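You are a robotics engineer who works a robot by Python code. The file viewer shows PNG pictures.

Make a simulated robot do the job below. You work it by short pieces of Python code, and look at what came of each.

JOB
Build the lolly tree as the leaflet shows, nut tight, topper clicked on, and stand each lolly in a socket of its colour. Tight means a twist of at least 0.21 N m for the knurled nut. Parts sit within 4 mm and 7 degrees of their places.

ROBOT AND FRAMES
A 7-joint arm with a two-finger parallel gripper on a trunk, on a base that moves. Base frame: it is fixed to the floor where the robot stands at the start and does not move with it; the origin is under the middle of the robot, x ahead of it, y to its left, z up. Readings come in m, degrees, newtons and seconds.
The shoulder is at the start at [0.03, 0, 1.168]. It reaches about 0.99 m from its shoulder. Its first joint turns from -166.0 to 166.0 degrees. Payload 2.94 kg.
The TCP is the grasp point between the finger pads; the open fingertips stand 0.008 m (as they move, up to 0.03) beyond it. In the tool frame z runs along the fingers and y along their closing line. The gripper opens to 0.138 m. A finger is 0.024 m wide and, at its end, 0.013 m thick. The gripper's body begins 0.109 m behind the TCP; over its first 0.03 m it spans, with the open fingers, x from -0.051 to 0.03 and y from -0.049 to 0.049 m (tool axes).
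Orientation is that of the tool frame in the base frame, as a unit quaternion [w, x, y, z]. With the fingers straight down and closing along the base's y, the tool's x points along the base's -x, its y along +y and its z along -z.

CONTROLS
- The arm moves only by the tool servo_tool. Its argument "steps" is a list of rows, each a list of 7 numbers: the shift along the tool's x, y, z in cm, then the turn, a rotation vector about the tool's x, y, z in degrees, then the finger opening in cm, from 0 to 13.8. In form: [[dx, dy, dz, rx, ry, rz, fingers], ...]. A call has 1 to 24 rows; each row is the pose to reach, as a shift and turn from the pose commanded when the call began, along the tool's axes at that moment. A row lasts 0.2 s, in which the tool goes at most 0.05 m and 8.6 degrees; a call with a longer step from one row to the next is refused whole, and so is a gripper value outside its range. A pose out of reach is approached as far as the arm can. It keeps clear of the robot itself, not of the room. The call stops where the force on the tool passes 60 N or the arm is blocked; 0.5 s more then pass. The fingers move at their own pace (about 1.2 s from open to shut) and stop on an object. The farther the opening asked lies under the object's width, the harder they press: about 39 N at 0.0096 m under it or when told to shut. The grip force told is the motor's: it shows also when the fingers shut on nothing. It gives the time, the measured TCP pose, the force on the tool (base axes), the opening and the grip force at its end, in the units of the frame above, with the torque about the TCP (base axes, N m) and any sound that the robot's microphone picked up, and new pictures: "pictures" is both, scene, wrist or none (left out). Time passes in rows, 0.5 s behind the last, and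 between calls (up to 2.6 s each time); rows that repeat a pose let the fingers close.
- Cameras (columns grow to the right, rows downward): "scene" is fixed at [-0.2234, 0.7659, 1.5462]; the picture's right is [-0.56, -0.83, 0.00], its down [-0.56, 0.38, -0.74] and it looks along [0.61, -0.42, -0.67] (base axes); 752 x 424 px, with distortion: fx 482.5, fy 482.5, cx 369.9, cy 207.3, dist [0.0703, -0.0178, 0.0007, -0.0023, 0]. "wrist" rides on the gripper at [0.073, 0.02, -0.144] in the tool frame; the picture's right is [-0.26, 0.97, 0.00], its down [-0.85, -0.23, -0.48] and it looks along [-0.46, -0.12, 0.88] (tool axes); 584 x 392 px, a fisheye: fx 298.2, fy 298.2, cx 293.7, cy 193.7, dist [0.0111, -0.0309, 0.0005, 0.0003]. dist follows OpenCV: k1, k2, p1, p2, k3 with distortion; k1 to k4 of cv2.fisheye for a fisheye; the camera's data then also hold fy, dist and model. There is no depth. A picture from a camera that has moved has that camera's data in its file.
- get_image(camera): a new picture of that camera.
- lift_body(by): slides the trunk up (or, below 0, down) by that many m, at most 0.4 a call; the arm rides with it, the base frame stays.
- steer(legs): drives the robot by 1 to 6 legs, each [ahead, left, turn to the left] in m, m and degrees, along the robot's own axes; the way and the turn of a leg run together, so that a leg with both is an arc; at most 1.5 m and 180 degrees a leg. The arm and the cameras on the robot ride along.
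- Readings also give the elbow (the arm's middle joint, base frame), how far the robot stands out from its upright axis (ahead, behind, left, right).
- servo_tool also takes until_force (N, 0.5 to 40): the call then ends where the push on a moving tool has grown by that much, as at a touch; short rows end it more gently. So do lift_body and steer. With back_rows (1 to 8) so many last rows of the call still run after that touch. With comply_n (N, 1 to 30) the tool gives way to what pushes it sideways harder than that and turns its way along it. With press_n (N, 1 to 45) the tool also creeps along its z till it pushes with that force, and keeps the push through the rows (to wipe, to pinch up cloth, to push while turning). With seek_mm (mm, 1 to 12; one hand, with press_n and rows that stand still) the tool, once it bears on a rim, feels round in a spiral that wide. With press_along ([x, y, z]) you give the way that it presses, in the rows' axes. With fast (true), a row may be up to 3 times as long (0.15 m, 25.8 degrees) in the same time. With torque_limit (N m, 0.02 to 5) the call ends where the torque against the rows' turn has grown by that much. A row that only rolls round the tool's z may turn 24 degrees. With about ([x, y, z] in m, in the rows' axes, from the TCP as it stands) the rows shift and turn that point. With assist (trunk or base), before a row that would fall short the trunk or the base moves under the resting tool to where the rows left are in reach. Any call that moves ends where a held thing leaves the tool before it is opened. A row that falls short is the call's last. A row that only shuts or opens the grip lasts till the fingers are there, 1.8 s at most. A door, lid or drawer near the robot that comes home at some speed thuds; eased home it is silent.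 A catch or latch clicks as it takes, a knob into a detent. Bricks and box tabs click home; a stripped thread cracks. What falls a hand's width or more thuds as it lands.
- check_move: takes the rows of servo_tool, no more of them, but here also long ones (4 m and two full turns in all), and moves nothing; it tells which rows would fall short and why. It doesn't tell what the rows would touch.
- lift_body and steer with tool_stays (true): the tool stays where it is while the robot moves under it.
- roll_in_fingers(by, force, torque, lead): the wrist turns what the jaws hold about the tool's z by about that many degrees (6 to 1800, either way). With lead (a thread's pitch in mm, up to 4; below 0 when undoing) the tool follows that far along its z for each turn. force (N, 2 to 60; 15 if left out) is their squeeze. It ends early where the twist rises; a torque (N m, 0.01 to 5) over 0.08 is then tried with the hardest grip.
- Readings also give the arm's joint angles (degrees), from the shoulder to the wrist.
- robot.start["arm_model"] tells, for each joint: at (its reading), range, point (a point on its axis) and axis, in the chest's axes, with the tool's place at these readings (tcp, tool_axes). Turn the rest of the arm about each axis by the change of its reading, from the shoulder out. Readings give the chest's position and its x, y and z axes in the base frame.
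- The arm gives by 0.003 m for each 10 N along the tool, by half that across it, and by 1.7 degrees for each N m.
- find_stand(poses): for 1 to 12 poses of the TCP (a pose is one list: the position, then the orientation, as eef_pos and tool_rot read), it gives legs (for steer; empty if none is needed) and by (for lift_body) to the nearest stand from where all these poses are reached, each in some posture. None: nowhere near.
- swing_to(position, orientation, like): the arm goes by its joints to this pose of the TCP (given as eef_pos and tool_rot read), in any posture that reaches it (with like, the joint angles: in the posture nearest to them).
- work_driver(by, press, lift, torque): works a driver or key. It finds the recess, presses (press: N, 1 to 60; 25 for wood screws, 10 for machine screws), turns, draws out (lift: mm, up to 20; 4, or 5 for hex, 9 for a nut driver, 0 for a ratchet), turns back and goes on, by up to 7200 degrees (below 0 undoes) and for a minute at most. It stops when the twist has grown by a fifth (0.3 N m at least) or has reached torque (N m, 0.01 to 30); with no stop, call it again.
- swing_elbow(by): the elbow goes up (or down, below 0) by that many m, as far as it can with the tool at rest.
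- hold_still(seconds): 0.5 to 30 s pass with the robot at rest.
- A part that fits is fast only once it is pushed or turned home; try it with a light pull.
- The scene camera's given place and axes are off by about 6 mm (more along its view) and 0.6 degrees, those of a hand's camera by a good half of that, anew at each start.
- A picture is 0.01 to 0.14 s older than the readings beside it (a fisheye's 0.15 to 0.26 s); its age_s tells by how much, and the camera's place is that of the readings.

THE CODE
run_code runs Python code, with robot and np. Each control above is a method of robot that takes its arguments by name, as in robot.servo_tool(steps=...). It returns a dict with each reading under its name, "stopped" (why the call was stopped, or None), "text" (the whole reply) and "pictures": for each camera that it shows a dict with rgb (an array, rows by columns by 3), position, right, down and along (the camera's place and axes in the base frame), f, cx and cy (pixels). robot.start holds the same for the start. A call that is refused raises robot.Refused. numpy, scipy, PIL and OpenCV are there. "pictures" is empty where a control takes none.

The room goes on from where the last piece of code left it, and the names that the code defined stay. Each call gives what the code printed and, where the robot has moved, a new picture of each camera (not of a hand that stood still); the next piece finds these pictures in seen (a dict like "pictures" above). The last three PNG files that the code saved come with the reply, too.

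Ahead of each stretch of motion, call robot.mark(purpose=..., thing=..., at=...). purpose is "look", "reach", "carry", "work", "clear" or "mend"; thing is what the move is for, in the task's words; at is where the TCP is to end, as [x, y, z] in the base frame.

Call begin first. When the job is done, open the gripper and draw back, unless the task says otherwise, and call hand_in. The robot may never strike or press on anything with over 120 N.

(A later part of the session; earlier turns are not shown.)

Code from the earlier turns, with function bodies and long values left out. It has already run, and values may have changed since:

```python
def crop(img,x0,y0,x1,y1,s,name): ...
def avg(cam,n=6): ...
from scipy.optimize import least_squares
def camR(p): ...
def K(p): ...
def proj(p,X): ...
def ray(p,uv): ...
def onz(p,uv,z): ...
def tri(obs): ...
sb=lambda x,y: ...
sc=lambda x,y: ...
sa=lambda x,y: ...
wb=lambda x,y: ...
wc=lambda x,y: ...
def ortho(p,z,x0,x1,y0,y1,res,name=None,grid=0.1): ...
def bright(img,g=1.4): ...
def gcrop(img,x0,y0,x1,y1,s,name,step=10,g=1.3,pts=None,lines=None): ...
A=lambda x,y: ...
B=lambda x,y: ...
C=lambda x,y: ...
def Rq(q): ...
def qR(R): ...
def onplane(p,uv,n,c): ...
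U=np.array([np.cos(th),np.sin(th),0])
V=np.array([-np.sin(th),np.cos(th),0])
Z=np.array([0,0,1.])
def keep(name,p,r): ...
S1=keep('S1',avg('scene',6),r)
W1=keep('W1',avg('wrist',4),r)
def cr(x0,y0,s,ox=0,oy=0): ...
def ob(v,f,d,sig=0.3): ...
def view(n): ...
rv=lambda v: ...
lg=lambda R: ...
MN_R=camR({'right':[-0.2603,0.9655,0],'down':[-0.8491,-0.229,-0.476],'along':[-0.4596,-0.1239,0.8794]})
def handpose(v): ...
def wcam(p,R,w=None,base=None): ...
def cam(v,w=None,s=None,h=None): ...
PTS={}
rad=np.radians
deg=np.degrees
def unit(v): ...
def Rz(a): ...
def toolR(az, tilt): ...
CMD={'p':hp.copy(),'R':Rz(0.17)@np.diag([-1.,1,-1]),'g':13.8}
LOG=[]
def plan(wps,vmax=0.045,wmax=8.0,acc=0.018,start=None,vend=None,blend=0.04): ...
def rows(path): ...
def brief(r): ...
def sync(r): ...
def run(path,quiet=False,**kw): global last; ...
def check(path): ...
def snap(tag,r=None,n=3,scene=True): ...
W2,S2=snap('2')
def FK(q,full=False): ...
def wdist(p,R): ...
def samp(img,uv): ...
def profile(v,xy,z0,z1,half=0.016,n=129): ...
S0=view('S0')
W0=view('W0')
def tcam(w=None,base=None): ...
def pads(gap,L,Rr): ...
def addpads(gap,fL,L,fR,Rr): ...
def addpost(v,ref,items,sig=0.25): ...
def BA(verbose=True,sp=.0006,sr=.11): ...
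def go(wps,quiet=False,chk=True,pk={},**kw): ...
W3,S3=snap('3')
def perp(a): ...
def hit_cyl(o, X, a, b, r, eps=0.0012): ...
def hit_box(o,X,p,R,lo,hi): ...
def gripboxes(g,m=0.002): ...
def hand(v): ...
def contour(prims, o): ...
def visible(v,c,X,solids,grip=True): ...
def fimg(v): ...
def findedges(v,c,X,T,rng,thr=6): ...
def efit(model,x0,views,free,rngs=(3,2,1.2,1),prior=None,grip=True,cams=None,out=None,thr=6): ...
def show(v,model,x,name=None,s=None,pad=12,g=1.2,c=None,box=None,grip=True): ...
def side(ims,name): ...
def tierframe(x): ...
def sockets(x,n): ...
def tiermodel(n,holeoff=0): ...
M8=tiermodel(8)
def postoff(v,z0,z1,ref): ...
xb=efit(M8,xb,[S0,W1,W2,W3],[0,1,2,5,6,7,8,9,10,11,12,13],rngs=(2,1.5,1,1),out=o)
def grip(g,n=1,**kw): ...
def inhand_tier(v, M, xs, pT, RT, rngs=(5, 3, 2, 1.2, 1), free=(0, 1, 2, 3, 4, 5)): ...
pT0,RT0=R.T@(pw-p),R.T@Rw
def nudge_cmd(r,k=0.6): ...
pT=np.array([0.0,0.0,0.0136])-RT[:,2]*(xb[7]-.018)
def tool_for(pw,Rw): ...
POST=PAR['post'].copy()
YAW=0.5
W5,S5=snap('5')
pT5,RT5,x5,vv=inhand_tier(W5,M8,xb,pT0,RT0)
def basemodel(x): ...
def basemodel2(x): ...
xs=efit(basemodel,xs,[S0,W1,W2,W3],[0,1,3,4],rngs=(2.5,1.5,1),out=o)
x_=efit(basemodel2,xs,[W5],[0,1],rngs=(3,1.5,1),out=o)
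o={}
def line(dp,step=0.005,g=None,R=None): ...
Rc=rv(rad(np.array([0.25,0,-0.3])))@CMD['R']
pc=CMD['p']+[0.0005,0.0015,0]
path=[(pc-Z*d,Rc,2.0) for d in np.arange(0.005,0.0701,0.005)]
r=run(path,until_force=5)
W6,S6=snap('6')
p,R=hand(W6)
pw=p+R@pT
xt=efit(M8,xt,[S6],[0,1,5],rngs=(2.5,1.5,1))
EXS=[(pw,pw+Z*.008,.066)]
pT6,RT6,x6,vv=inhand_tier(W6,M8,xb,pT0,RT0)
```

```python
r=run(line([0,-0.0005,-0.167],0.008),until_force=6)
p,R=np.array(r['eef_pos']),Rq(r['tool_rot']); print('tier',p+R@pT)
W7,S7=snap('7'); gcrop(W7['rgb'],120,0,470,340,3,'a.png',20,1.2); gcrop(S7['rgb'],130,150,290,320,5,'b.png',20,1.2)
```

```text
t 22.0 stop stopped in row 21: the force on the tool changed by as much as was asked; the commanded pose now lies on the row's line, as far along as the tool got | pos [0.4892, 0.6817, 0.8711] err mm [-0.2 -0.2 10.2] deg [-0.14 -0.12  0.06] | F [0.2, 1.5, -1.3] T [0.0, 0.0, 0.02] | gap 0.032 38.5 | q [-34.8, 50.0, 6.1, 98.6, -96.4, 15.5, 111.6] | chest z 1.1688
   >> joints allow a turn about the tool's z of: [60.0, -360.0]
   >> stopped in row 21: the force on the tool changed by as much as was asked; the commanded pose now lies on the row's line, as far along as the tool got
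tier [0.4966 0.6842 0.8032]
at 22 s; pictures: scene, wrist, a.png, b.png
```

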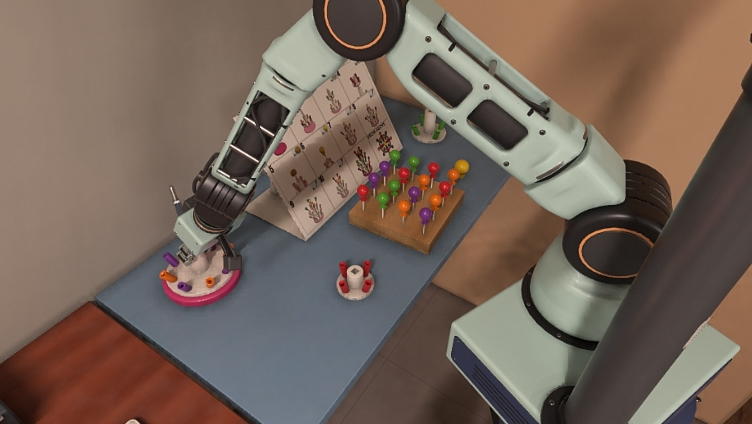

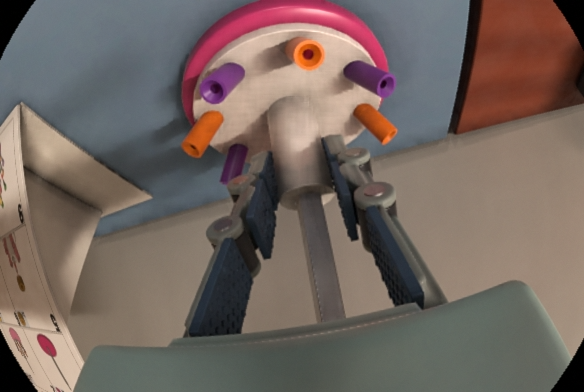

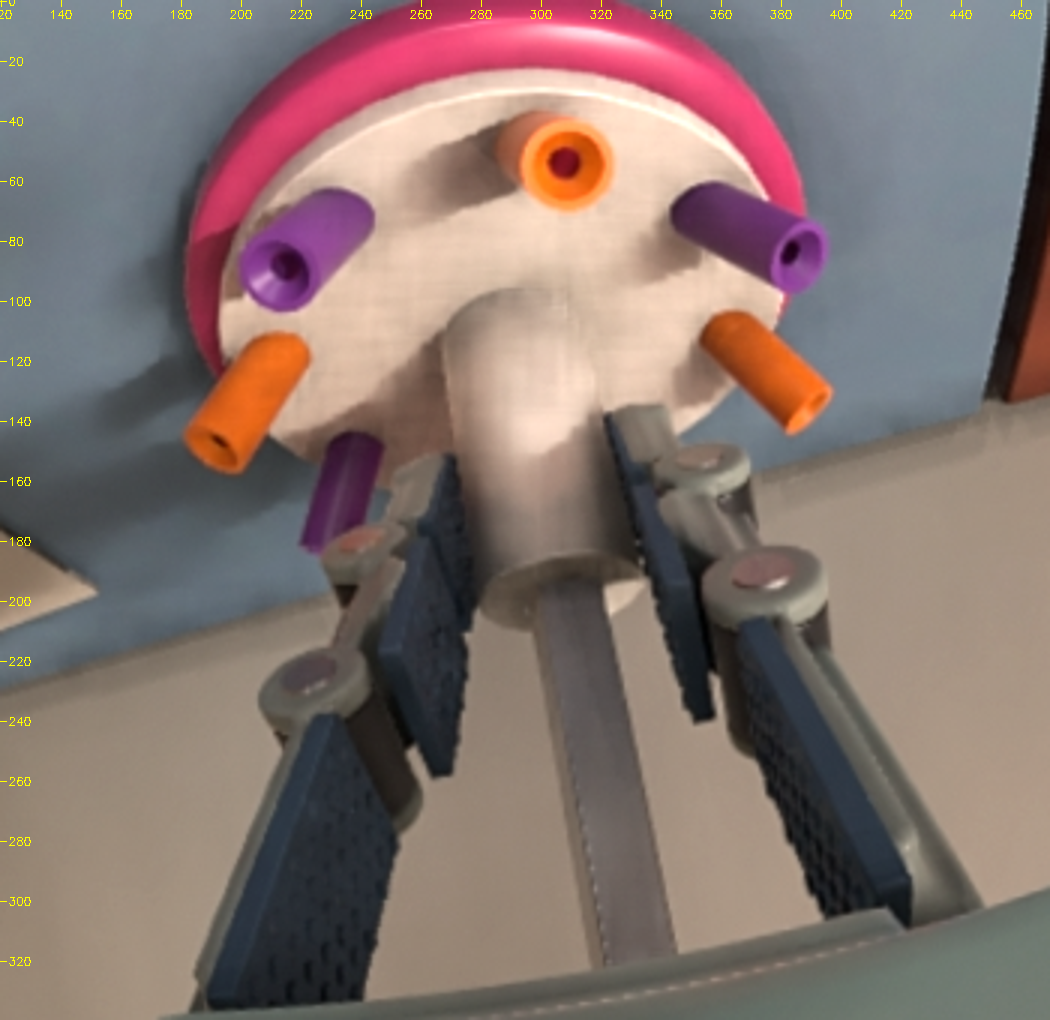

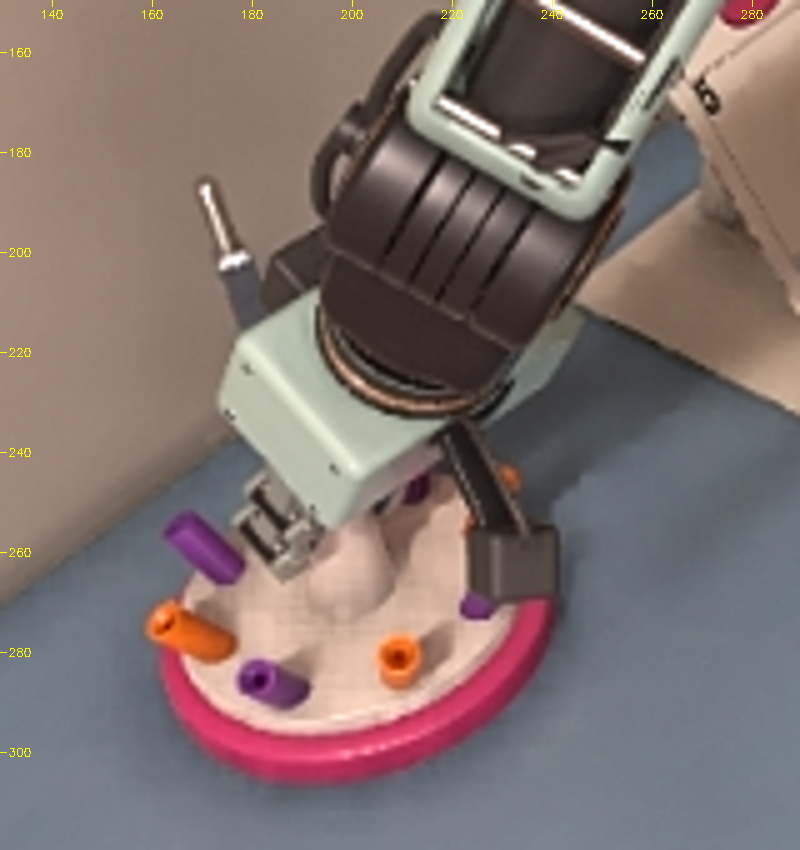

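```python
ZT=0.7835
M4g=tiermodel(4,45); M4r=tiermodel(4,0)
f=cr(380,80,6); cS=cam(S1)
print('hub',onz(cS,f(305,183),ZT+.075))
gm=onz(cS,[f(*a) for a in[(250,210),(385,240),(343,308),(205,279)]],ZT+.035); c=gm.mean(0); d=gm-c; print(c,np.hypot(d[:,0],d[:,1]),deg(np.arctan2(d[:,1],d[:,0])))
a0=deg(np.angle(np.mean(np.exp(4j*np.arctan2(d[:,1],d[:,0]))))/4)
xg=np.array([c[0],c[1],ZT,0,0,a0,.016,.075,.051,.008,np.hypot(d[:,0],d[:,1]).mean(),.035,22,.0073]); o={}
xg=efit(M4g,xg,[S5,S6],[0,1,5,7,8,10,11,12],rngs=(2,1.5,1,1),out=o); print(xg,o['sd'])
f=cr(0,105,6); rm=onz(cam(W2),[f(*a) for a in[(680,162),(892,280),(788,424),(588,325)]],ZT+.037); c=rm.mean(0); d=rm-c; print(c,np.hypot(d[:,0],d[:,1]),deg(np.arctan2(d[:,1],d[:,0])))
a0=deg(np.angle(np.mean(np.exp(4j*np.arctan2(d[:,1],d[:,0]))))/4)
xr=np.array([*PTS['red hub'][:2],ZT,0,0,a0,.016,.041,.039,.008,np.hypot(d[:,0],d[:,1]).mean(),.037,15,.0073])
xr=efit(M4r,xr,[S5,W0,W1,W2,W3],[0,1,5,7,8,10,11,12],rngs=(2.5,1.5,1,1),out=o); print(xr,o['sd'])
side([show(S5,M4g,xg,s=12),show(S5,M4r,xr,s=12)],'a.png'); side([show(W2,M4r,xr,s=9),show(W3,M4r,xr,s=7)],'b.png')
```

```text
hub [ 0.645  -0.0271  0.8585]
[ 0.6455 -0.0262  0.8185] [0.0465 0.0462 0.0453 0.0466] [ -11.4244 -104.0334  169.1502   77.4468]
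edges [268, 270] med px 0.18
[  0.6456  -0.027    0.7835   0.       0.     -11.7144   0.016    0.0739   0.0486   0.008    0.047    0.0347  19.9688   0.0073] [0.0002 0.0002 0.     0.     0.     0.2126 0.     0.0002 0.0001 0.     0.0003 0.0003 0.9244 0.    ]
[0.3014 0.4417 0.8205] [0.0346 0.0349 0.0342 0.0355] [-167.2243  103.7867   13.6733  -75.5319]
edges [272, 167, 6, 256, 221] med px 0.21
[ 0.3034  0.4408  0.7835  0.      0.     13.0298  0.016   0.0415  0.0376  0.008   0.0351  0.0352 16.1265  0.0073] [0.0001 0.     0.     0.     0.     0.1291 0.     0.0001 0.     0.     0.0001 0.0001 0.3715 0.    ]
at 22 s; pictures: a.png, b.png
```

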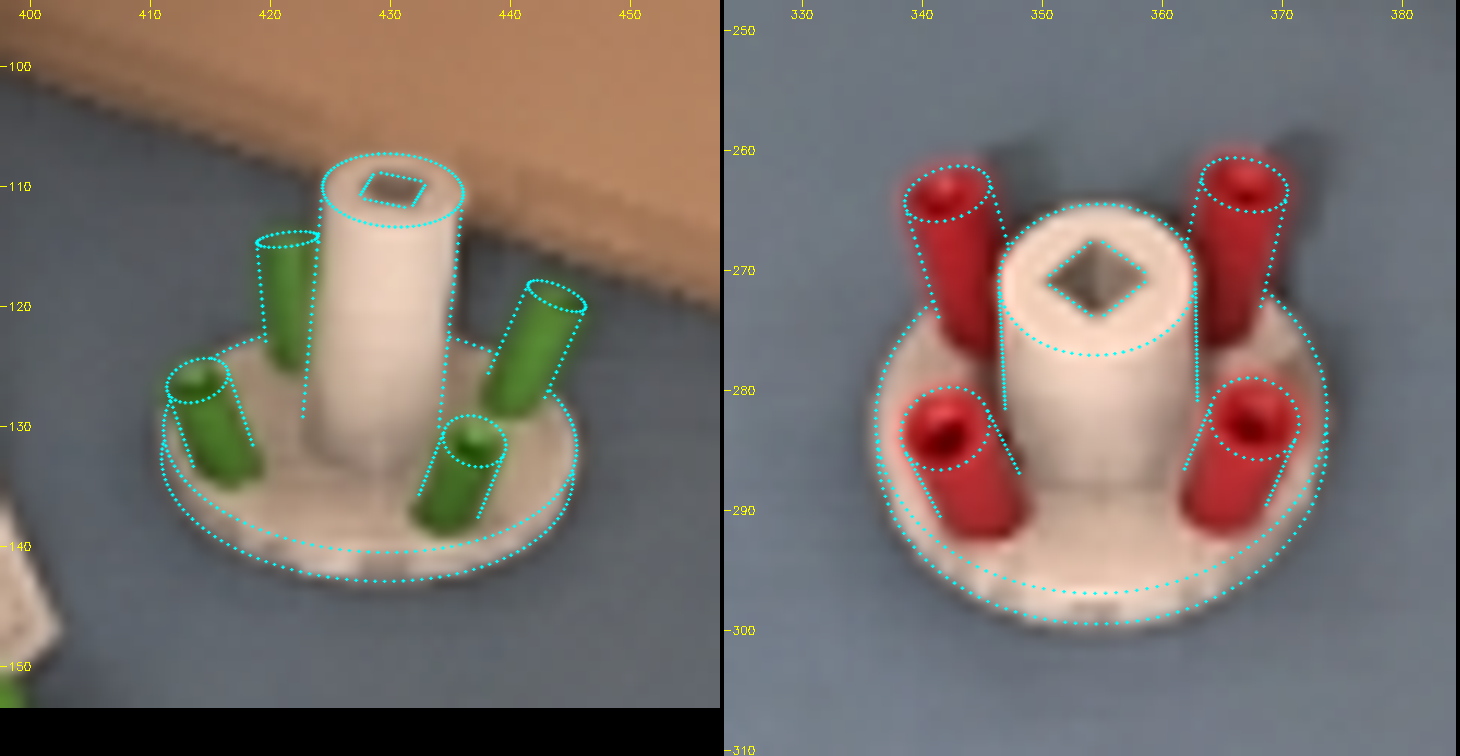

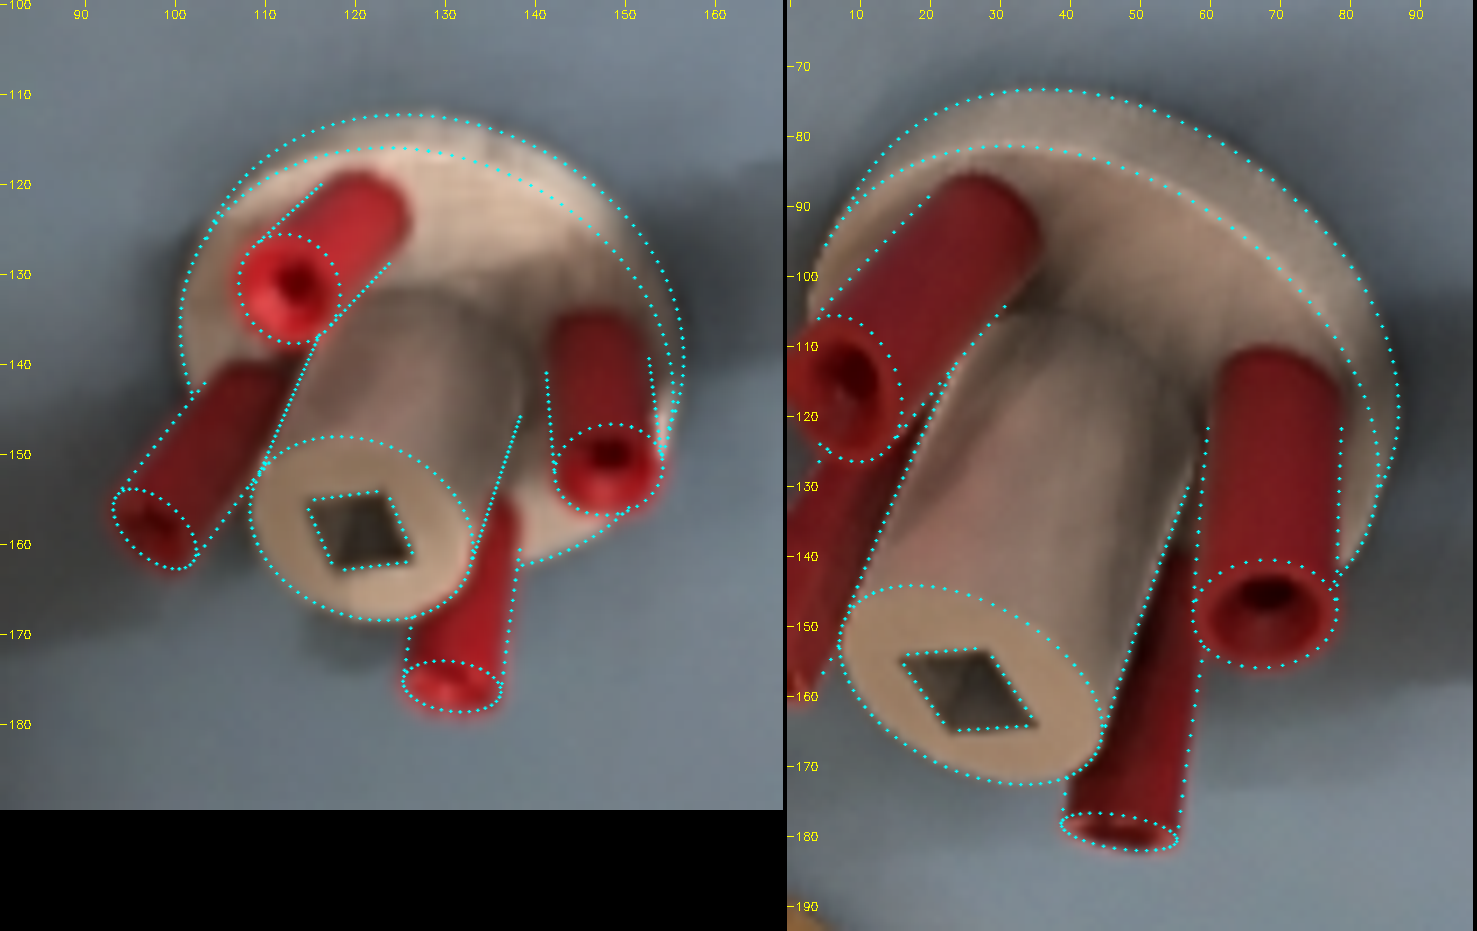

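```python
Rcur=toolR(18.4,34); CMD['R']=rv(rad(np.array([0.25,0,-0.3])))@tool_for([*POST,1.03],Rz(YAW))[1]; CMD['p']=np.array([0.4894,0.6818,0.8708])
robot.mark(purpose='clear',thing='large tier',at=(CMD['p']-CMD['R'][:,2]*0.1).tolist())
r=grip(5.0)
W8,S8=snap('8')
Rg=toolR(-30,32); pgG=np.array([xg[0],xg[1],ZT+.075-.016])-Rg[:,2]*0.012
pb=CMD['p']-CMD['R'][:,2]*0.11
w=[(pb,CMD['R'],5.0),(np.array([0.43,0.50,1.01]),toolR(8,30),5.0),(np.array([0.50,0.18,1.0]),toolR(-18,30),4.8),(pgG-Rg[:,2]*0.075,Rg,4.8)]
path=plan(w); print(len(path),check(path+[(pgG,Rg,4.8)]))
```

```text
t 22.8 stop None | pos [0.4893, 0.6817, 0.8712] err mm [-0.1 -0.1  0.4] deg [-0.14 -0.12  0.06] | F [0.2, -0.9, -1.1] T [0.01, -0.02, -0.01] | gap 0.05 0.1 | q [-34.8, 50.0, 6.1, 98.6, -96.4, 15.5, 111.6] | chest z 1.1689
   >> mean force: [-0.25, 0.04, -0.46]
   >> joints allow a turn about the tool's z of: [60.0, -360.0]
21 every row is in reach
at 23 s; pictures: scene, wrist
```

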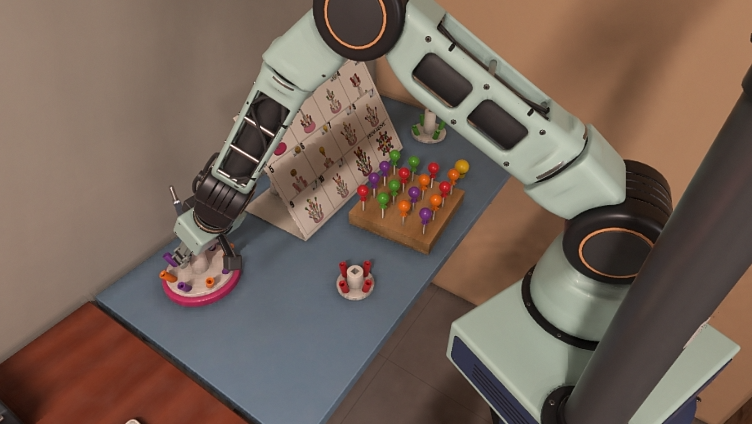

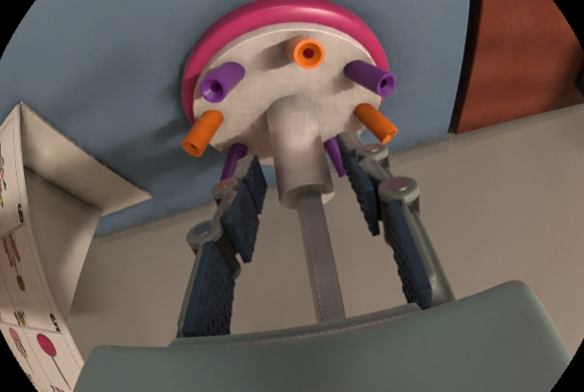

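```python
robot.mark(purpose='reach',thing='green tier',at=pgG.tolist())
r=go(w)
W9,S9=snap('9')
gcrop(W9['rgb'],0,0,584,392,2,'a.png',40,1.3)
```

```text
t 27.4 stop None | pos [0.6066, -0.004, 0.9154] err mm [ 0.9 -0.  -0.9] deg [-0.11  0.22  0.31] | F [0.0, -0.9, -0.3] T [0.01, 0.02, 0.02] | gap 0.0487 0.1 | q [34.9, 53.3, 16.1, 81.2, -45.4, 19.3, 40.8] | chest z 1.1691
   >> joints allow a turn about the tool's z of: [210.0, -230.0]
at 27 s; pictures: scene, wrist, a.png
```

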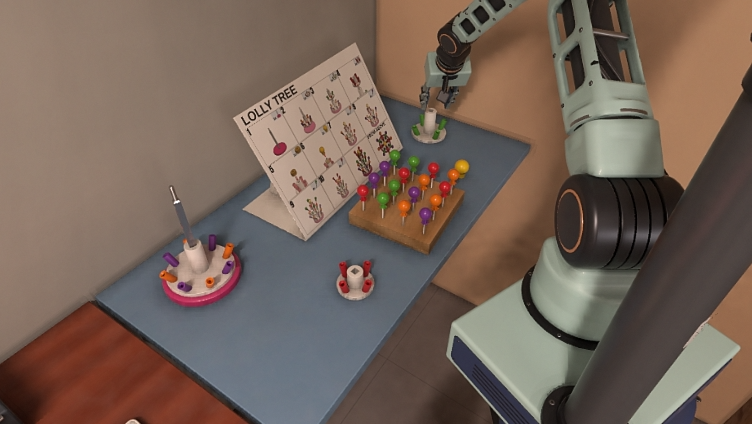

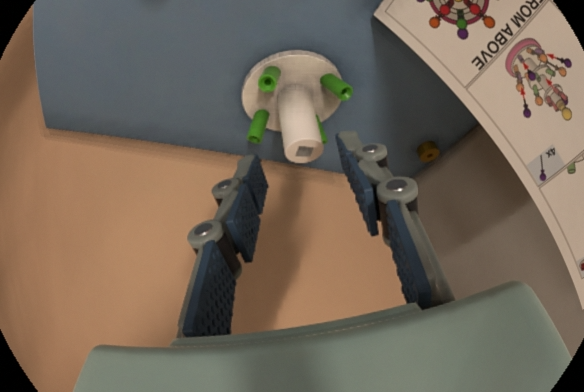

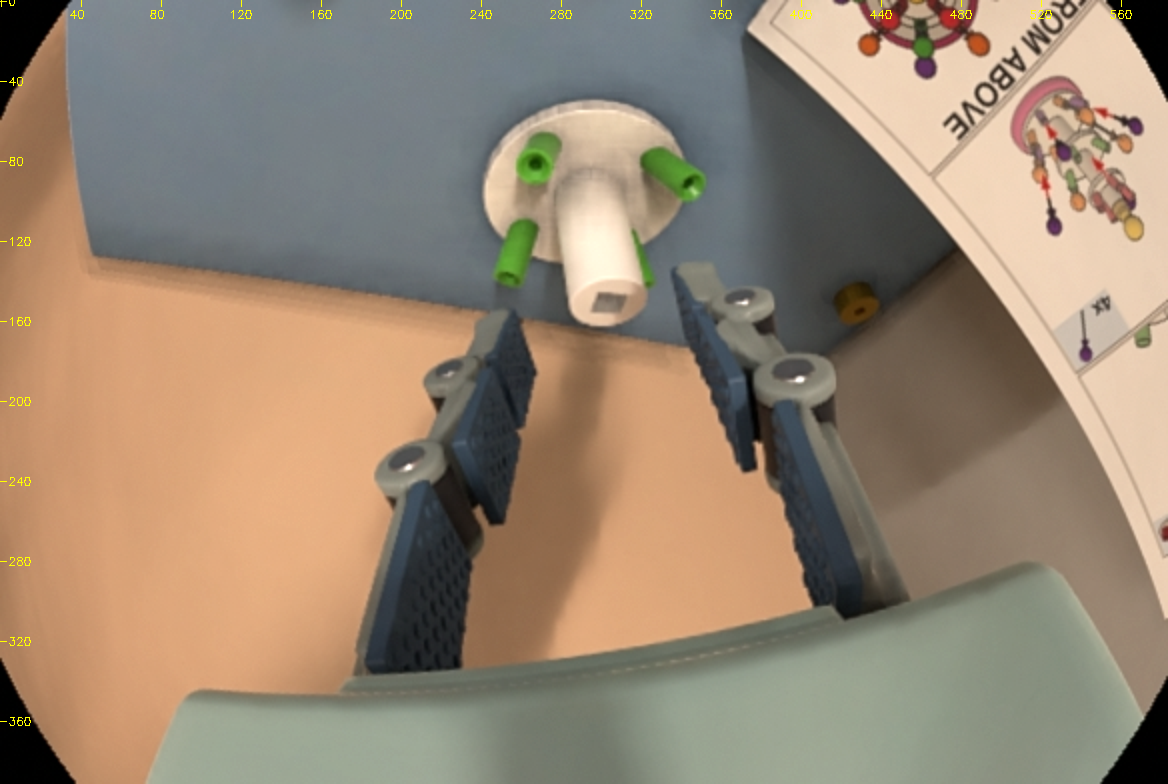

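```python
UV=np.array([U,V,Z])
c9=cam(W9)
print('nut',onz(c9,(429.5,154.5),ZT+.014),UV@onz(c9,(429.5,154.5),ZT+.014))
for uv in [(46,128),(200,147),(343,173),(417,174),(478,125),(374,16)]: print(uv,UV@onz(c9,uv,ZT))
xg9=efit(M4g,xg,[W9],[0,1,5,7,8,10,11,12],rngs=(5,3,2,1.5,1),out=o); print(xg9,o['sd'])
side([show(W9,M4g,xg9,s=6),gcrop(W9['rgb'],400,125,460,180,12,None,10,2.2)],'a.png')
x8=xb.copy(); x8[:3]=[*POST,0.80]; x8[5]=.5
x8s=efit(M8,x8,[S9],[0,1,2,5],rngs=(2,1.5,1),out=o); print('large tier, scene',x8s[:6],o['sd'][:6])
x8w=efit(M8,x8,[W8],[0,1,2,5],rngs=(3,1.5,1),out=o); print('large tier, wrist',x8w[:6],o['sd'][:6])
EXS=[(x8s[:3],x8s[:3]+Z*.008,.066)]
print('base',efit(basemodel2,xs,[S9],[0,1],rngs=(2,1.5,1))[:2])
gcrop(W9['rgb'],400,0,584,190,6,'b.png',20,1.3)
```

```text
nut [0.8519 0.0347 0.7975] [ 0.8059 -0.2785  0.7975]
(46, 128) [ 0.3394 -0.3699  0.7835]
(200, 147) [ 0.5285 -0.3666  0.7835]
(343, 173) [ 0.7238 -0.3684  0.7835]
(417, 174) [ 0.8467 -0.3358  0.7835]
(478, 125) [ 0.8527 -0.2098  0.7835]
(374, 16) [ 0.6211 -0.1609  0.7835]
edges [243] med px 0.2
[  0.6495  -0.0277   0.7835   0.       0.     -12.309    0.016    0.0737   0.0478   0.008    0.0472   0.0344  23.157    0.0073] [0.0001 0.0001 0.     0.     0.     0.1117 0.     0.0001 0.0001 0.     0.0001 0.0002 0.4167 0.    ]
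edges [380] med px 0.19
large tier, scene [0.4949 0.683  0.8029 0.     0.     0.1219] [0.0007 0.0001 0.0008 0.     0.     0.0894]
edges [235] med px 0.23
large tier, wrist [0.497  0.6844 0.8024 0.     0.     0.242 ] [0.0001 0.     0.0001 0.     0.     0.0575]
edges [66] med px 0.11
base [0.4955 0.6835]
at 27 s; pictures: a.png, b.png
```

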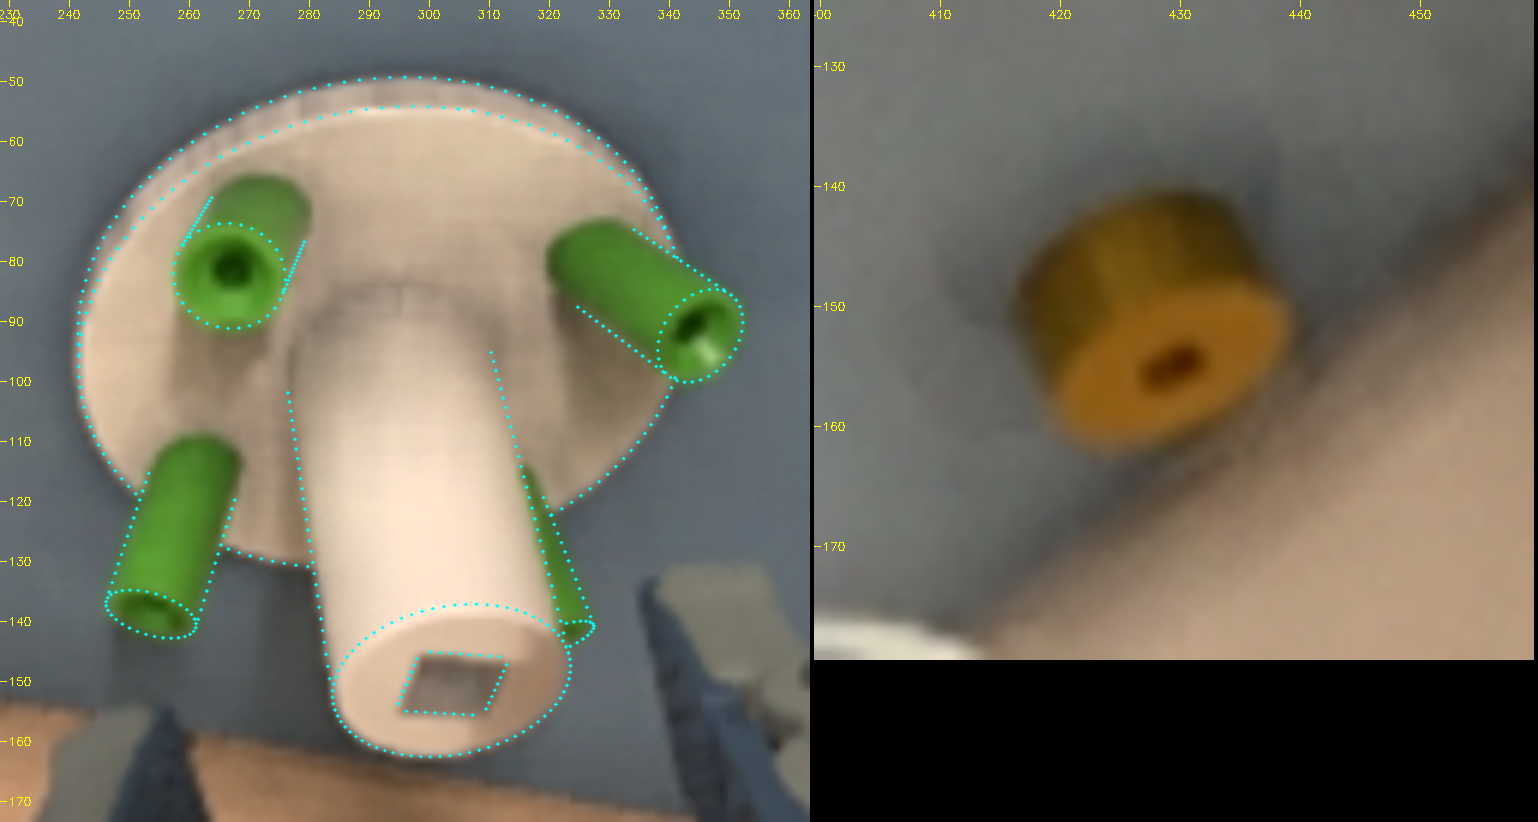

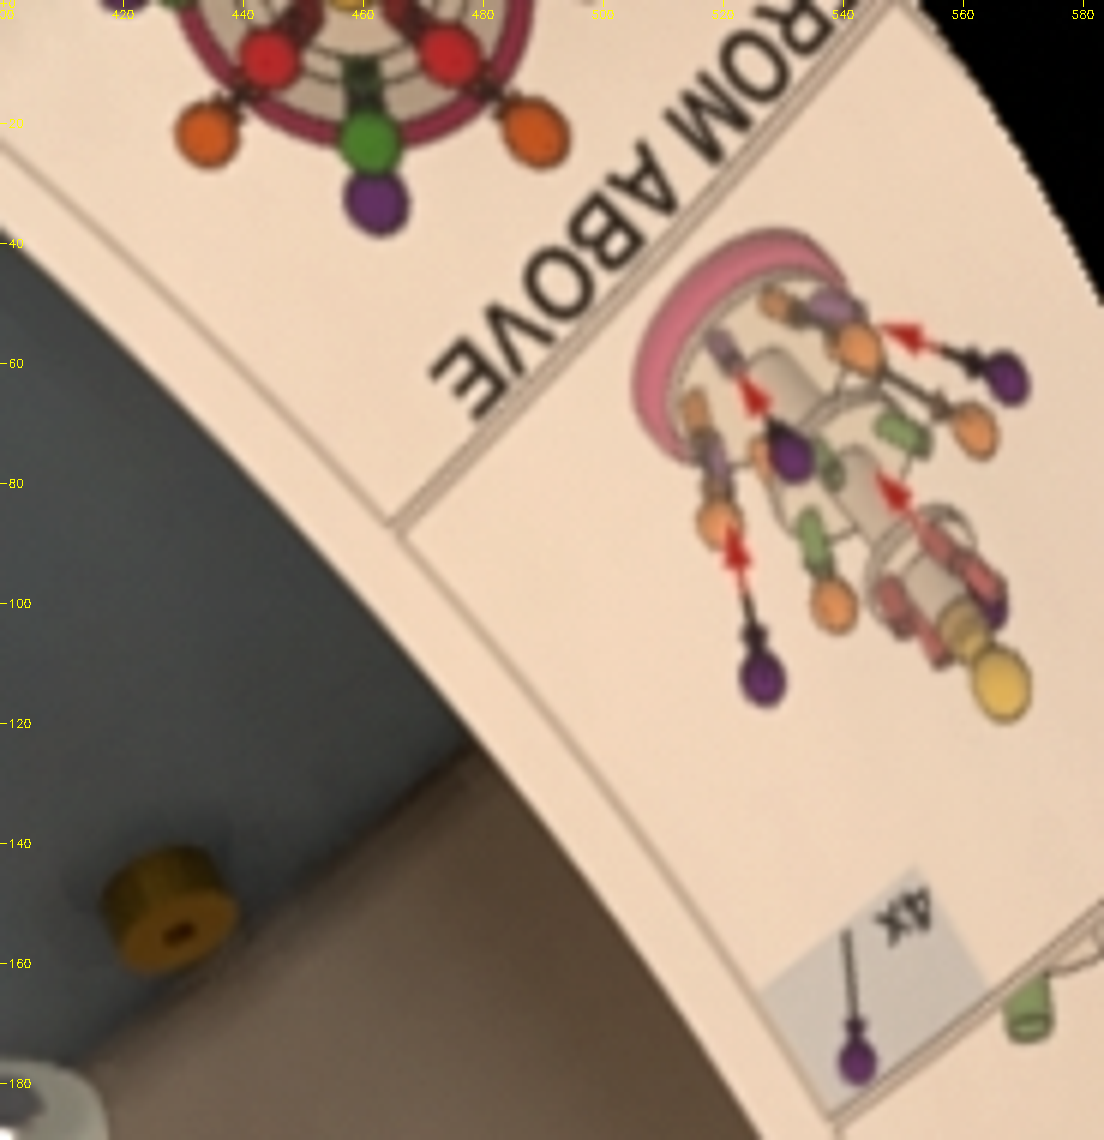

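```python
xg=xg9.copy(); p,R=hand(W9); e=p-CMD['p']; print(e*1e3)
pgG=np.array([xg[0],xg[1],ZT+.074-.016])-Rg[:,2]*0.013
r=go([(pgG-0.5*e,Rg,4.6)],pk=dict(vmax=0.03,acc=0.01))
W10,S10=snap('10')
x10=efit(M4g,xg,[W10],[0,1,2,5],rngs=(5,3,2,1.2,1),out=o); p,R=hand(W10)
print(x10[:6],'hub in tool',R.T@(x10[:3]+Z*.058-p)*1e3)
```

```text
[ 0.7768 -0.1703  0.1797]
t 28.9 stop None | pos [0.644, -0.0229, 0.8528] err mm [0.8 1.2 0.4] deg [-0.11  0.22  0.31] | F [-0.4, 0.0, 0.6] T [0.03, 0.0, -0.01] | gap 0.0471 0.0 | q [33.8, 66.4, 16.8, 66.1, -44.7, 21.2, 36.8] | chest z 1.1691
   >> joints allow a turn about the tool's z of: [200.0, -220.0]
edges [213] med px 0.22
[  0.6478  -0.0234   0.7823   0.       0.     -12.0353] hub in tool [ 4.4922  1.5501 13.3536]
at 29 s; pictures: scene, wrist
```

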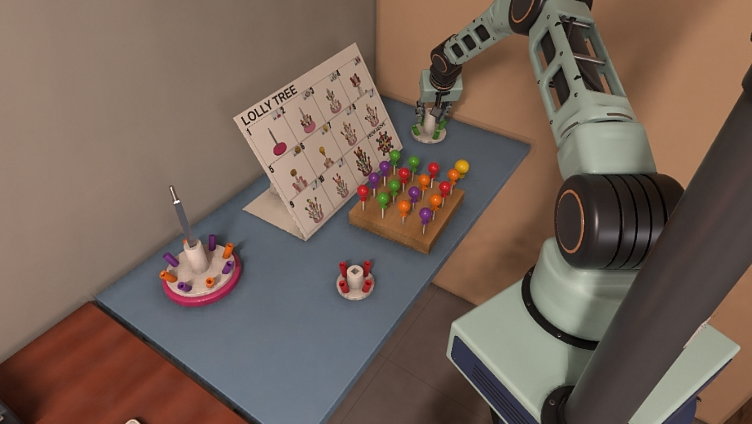

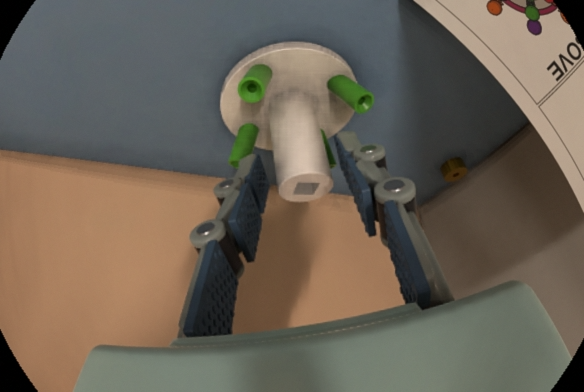

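```python
side([show(W10,M4g,x10,s=5),gcrop(S9['rgb'],405,95,455,150,8,None,10,1.4),gcrop(S10['rgb'],405,95,455,150,8,None,10,1.4)],'a.png')
for v in (W9,W10): print(v['position'],v['tcp'],v['R'].T@(v['position']-v['tcp']),deg(lg(camR(v).T@MN_R@v['R'].T)),v['cmd'][0])
print(efit(M4g,xg,[W9],[0,1,2,5],rngs=(2,1.2,1))[:6])
```

```text
[0.4965 0.0818 1.0012] [ 0.6066 -0.004   0.9154] [ 0.072   0.0197 -0.1459] [ 0.0331 -0.0399 -0.111 ] [ 0.6057 -0.004   0.9163]
[0.5347 0.0627 0.9389] [ 0.644  -0.0229  0.8528] [ 0.0712  0.0199 -0.1457] [ 0.1004 -0.0292 -0.1032] [ 0.6432 -0.0241  0.8524]
edges [243] med px 0.2
[  0.6496  -0.0278   0.7833   0.       0.     -12.2804]
at 29 s; pictures: a.png
```

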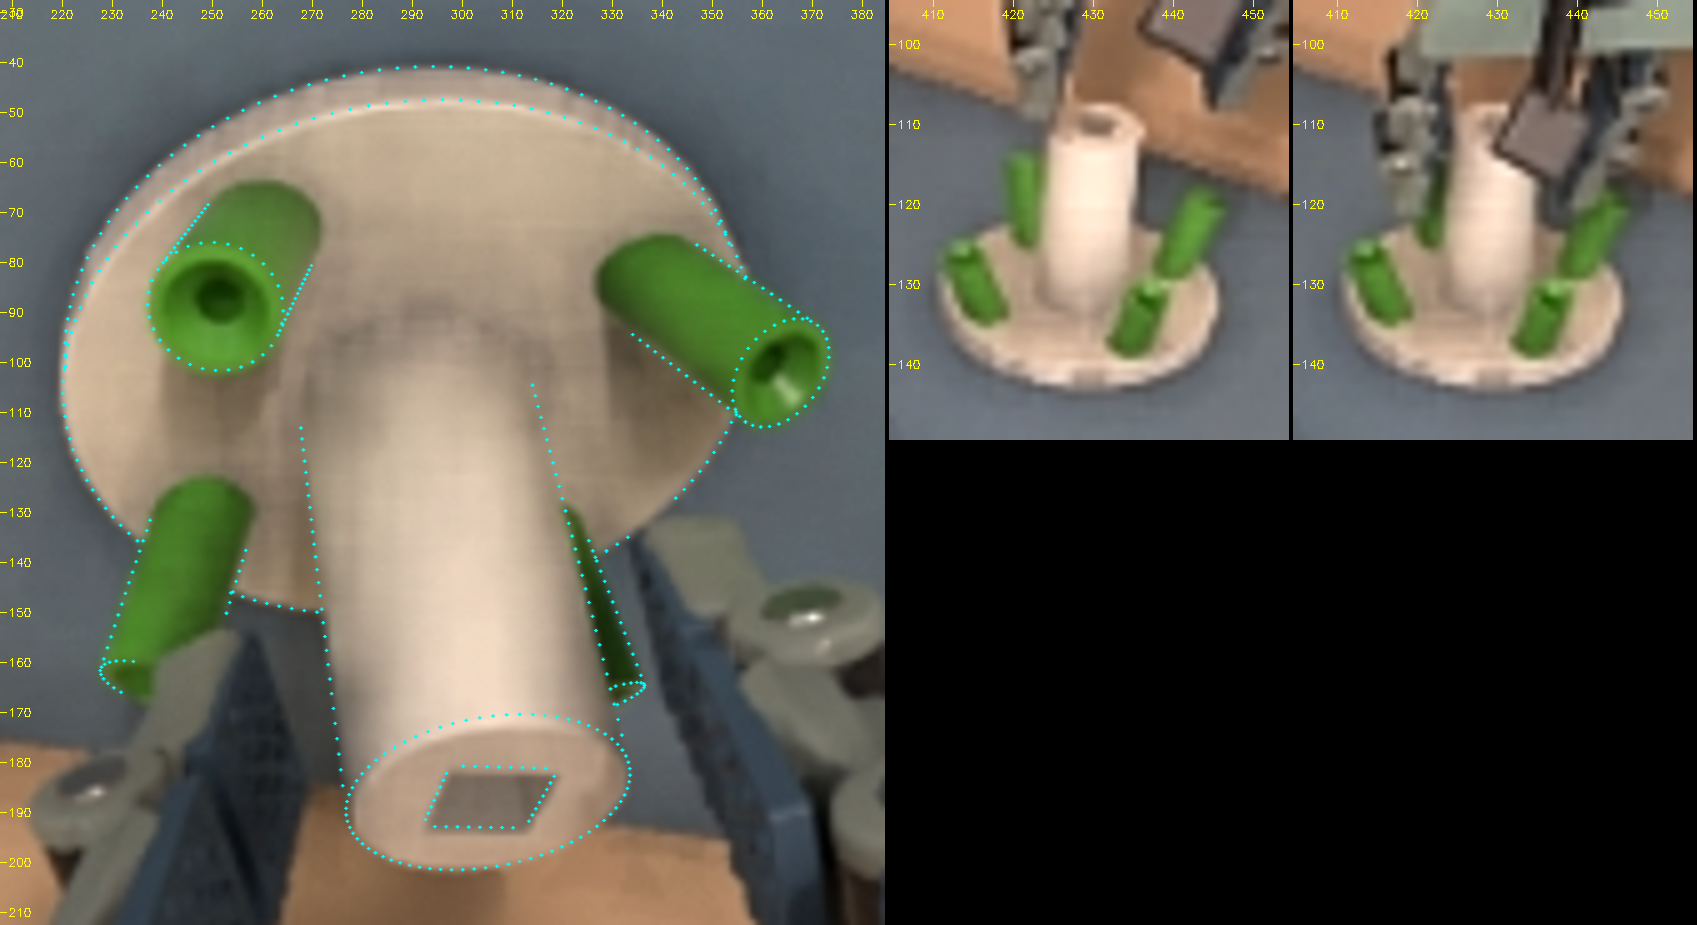

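```python
W10b,S10b=snap('10b')
print(W10b['position'],W10['position'],W10b['age_s'],np.abs(W10b['rgb'].astype(float)-W10['rgb']).mean())
x10b=efit(M4g,x10,[W10b],[0,1,2,5],rngs=(3,2,1.2,1),out=o); print(x10b[:6])
x10c=efit(M4g,x10,[W10b],[0,1,2,3,4,5],rngs=(3,2,1.2,1),out=o); print(x10c[:6],o['sd'][:6])
x9c=efit(M4g,xg,[W9],[0,1,2,3,4,5],rngs=(3,2,1.2,1),out=o); print(x9c[:6],o['sd'][:6])
print(robot.get_image(camera='wrist')['text'])
for v,uvs in ((W9,[(46,128),(200,147),(343,173),(417,174),(478,125),(374,16)]),):
    X=onz(cam(v),uvs,ZT); print(np.round(proj(cam(W10b),X),1))
X=onz(cam(W9),[(429.5,154.5)],ZT+.017); print(proj(cam(W10b),X))
gcrop(W10b['rgb'],380,0,500,215,5,'a.png',10,1.8,pts=proj(cam(W10b),np.r_[X,onz(cam(W9),[(417,174),(478,125),(374,16)],ZT)]))
```

```text
[0.5347 0.0627 0.9389] [0.5347 0.0627 0.9389] 0.235 3.1037109192992265
edges [215] med px 0.22
[  0.6478  -0.0233   0.7823   0.       0.     -12.1155]
edges [216] med px 0.22
[  0.6476  -0.0233   0.7823   0.0616   0.4218 -12.1009] [0.0001 0.0001 0.0001 0.0932 0.083  0.0887]
edges [244] med px 0.2
[  0.6495  -0.0277   0.7833  -0.0165   0.2081 -12.2874] [0.0001 0.0001 0.0002 0.1105 0.1116 0.1041]
taken
[[ -0.1 152.8]
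 [173.3 173.4]
 [349.7 198.5]
 [434.3 196.3]
 [508.  142.2]
 [400.4   2.8]]
[[453.0541 177.7183]]
Traceback (most recent call last):
  File "code35", line 10, in <module>
    gcrop(W10b['rgb'],380,0,500,215,5,'a.png',10,1.8,pts=proj(cam(W10b),np.r_[X,onz(cam(W9),[(417,174),(478,125),(374,16)],ZT)]))
                                                                        ~~~~~^^^^^^^^^^^^^^^^^^^^^^^^^^^^^^^^^^^^^^^^^^^^^^^^^^
ValueError: all the input arrays must have same number of dimensions, but the array at index 0 has 1 dimension(s) and the array at index 1 has 2 dimension(s)
at 29 s; pictures: none, as the robot has not moved
```

```python
def handpts(v,P_): p,R=hand(v); return p+np.array(P_)@R.T
BOXP=[[.03,.05,-.11],[.03,-.05,-.11],[.03,.05,-.17],[.03,-.05,-.17],[-.03,.05,-.11],[-.03,.05,-.17],[.073,.02,-.144],[.012,.026,.03],[.012,-.026,.03]]
a=gcrop(S9['rgb'],410,35,490,125,9,None,10,1.4,pts=proj(cam(S9),handpts(W9,BOXP))); b=gcrop(S10b['rgb'],403,55,483,145,9,None,10,1.4,pts=proj(cam(S9),handpts(W10b,BOXP)))
side([a,b],'a.png')
pa=proj(cam(S9),handpts(W9,[[.03,0,-.15]]))[0]; pb=proj(cam(S9),handpts(W10b,[[.03,0,-.15]]))[0]; print('predicted',pb-pa,pa)
def track(I0,I1,c,hw,hh,d0):
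    gx,gy=np.meshgrid(np.arange(-hw,hw+1),np.arange(-hh,hh+1)); g=np.stack([gx,gy],-1)+np.round(c)
    T=samp(I0,g)
    def f(d):
        J=samp(I1,(g-c)*d[3]+c+d[:2]); return (J*d[2]-T).ravel()
    return least_squares(f,[*d0,1,1],loss='soft_l1',f_scale=8,diff_step=1e-3).x
print('seen',track(S9['rgb'],S10b['rgb'],pa+[-4,-4],9,9,pb-pa))
for i in(-2,-1): print((FK(LOG[i]['joint angles'])[0]-np.array(LOG[i]['eef_pos']))*1e3,LOG[i]['chest position'],LOG[i]['robot x, y, heading'],LOG[i]['chest axes'])
X=np.vstack([onz(cam(W9),[(429.5,154.5)],ZT+.017),onz(cam(W9),[(417,174),(478,125),(374,16)],ZT)])
gcrop(W10b['rgb'],380,0,540,215,5,'b.png',10,1.8,pts=proj(cam(W10b),X))
```

```text
predicted [-7.064  15.6266] [447.2339  78.7101]
seen [-6.8604 16.453   1.0076  0.9024]
[-0.8565 -1.6194  1.3625] [-0.0787, 0.3091, 1.1691] [-0.081, 0.308, 0.3] [[1.0, 0.0032, -0.0001], [-0.0032, 1.0, -0.0001], [0.0001, 0.0001, 1.0]]
[ 0.6084 -1.7998  0.1223] [-0.0786, 0.3091, 1.1691] [-0.081, 0.308, 0.3] [[1.0, 0.0031, -0.0001], [-0.0031, 1.0, 0.0], [0.0001, 0.0, 1.0]]
at 29 s; pictures: a.png, b.png
```

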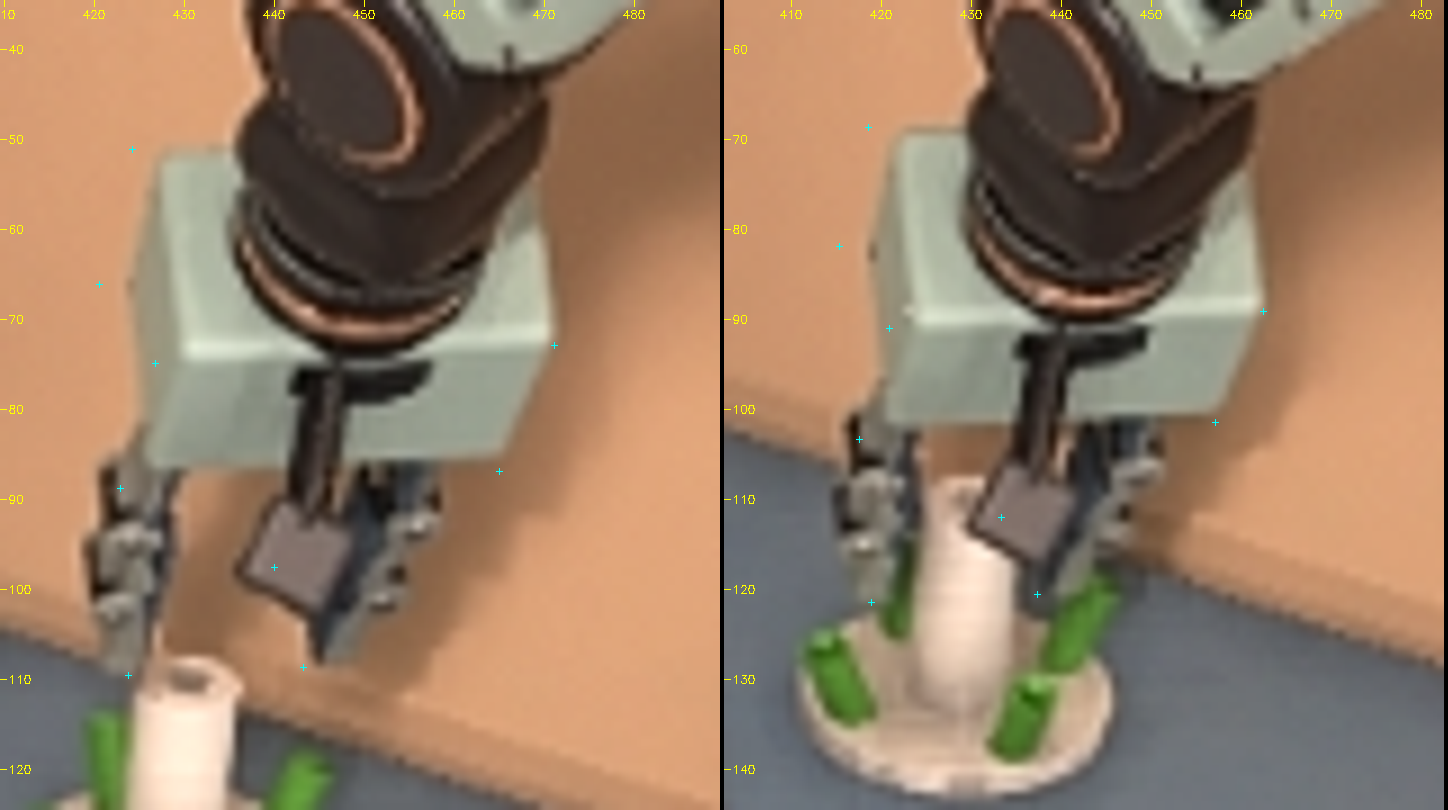

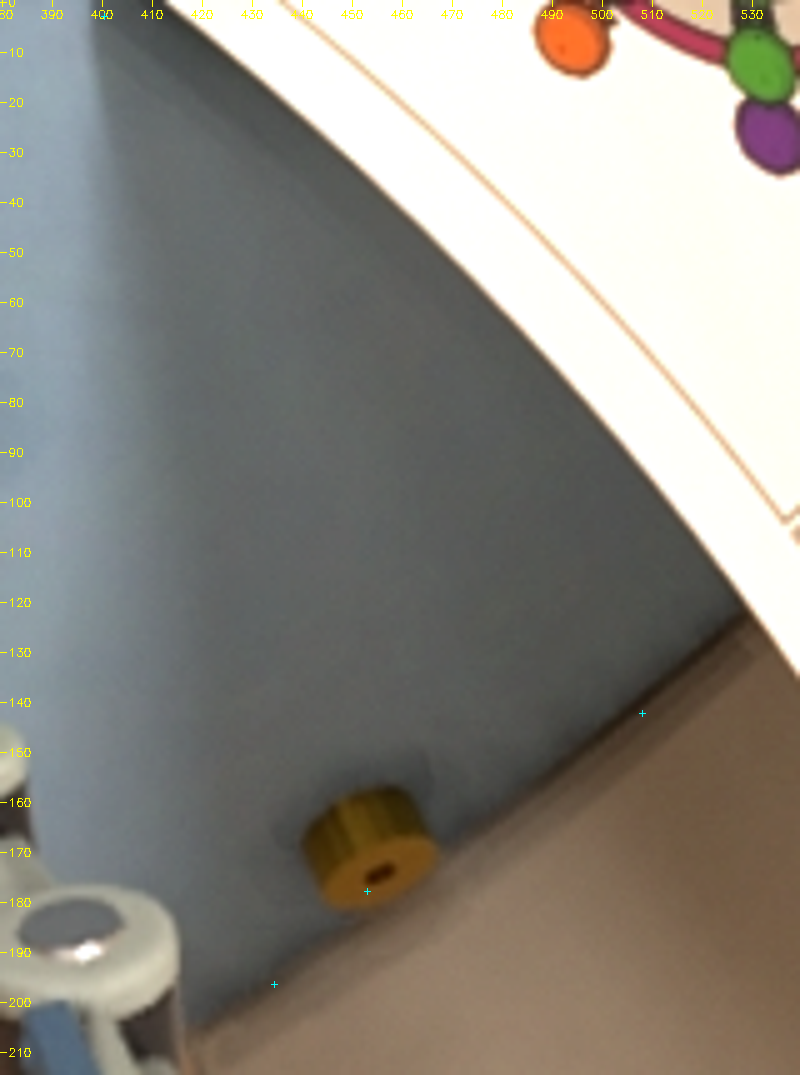

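```python
r=robot.hold_still(seconds=0.5); last=r; brief(r)
W11,S11=snap('11')
x11=efit(M4g,x10,[W11],[0,1,2,5],rngs=(3,2,1.2,1),out=o); p,R=hand(W11); print(x11[:6],'hub in tool',R.T@(x11[:3]+Z*.058-p)*1e3)
print(efit(M4g,x11,[W11],[0,1,2,5,7,8,10,11,12],rngs=(2,1.2,1),out=o))
```

```text
t 29.4 stop None | pos [0.6447, -0.0241, 0.8534] err mm [1.5 0.  1. ] deg [-0.22  0.22  0.25] | F [0.0, 1.2, 0.3] T [0.01, 0.02, 0.01] | gap 0.0471 0.0 | q [33.8, 66.3, 16.7, 66.2, -44.7, 21.1, 36.9] | chest z 1.1691
   >> mean force: [-0.05, -0.13, 0.0]
edges [212] med px 0.28
[  0.6473  -0.0241   0.785    0.       0.     -12.1574] hub in tool [ 3.9092  1.2448 11.1589]
edges [226] med px 0.2
[  0.65    -0.026    0.7814   0.       0.     -12.1111   0.016    0.0756   0.049    0.008    0.0483   0.0354  22.2468   0.0073]
at 29 s; pictures: scene, wrist
```

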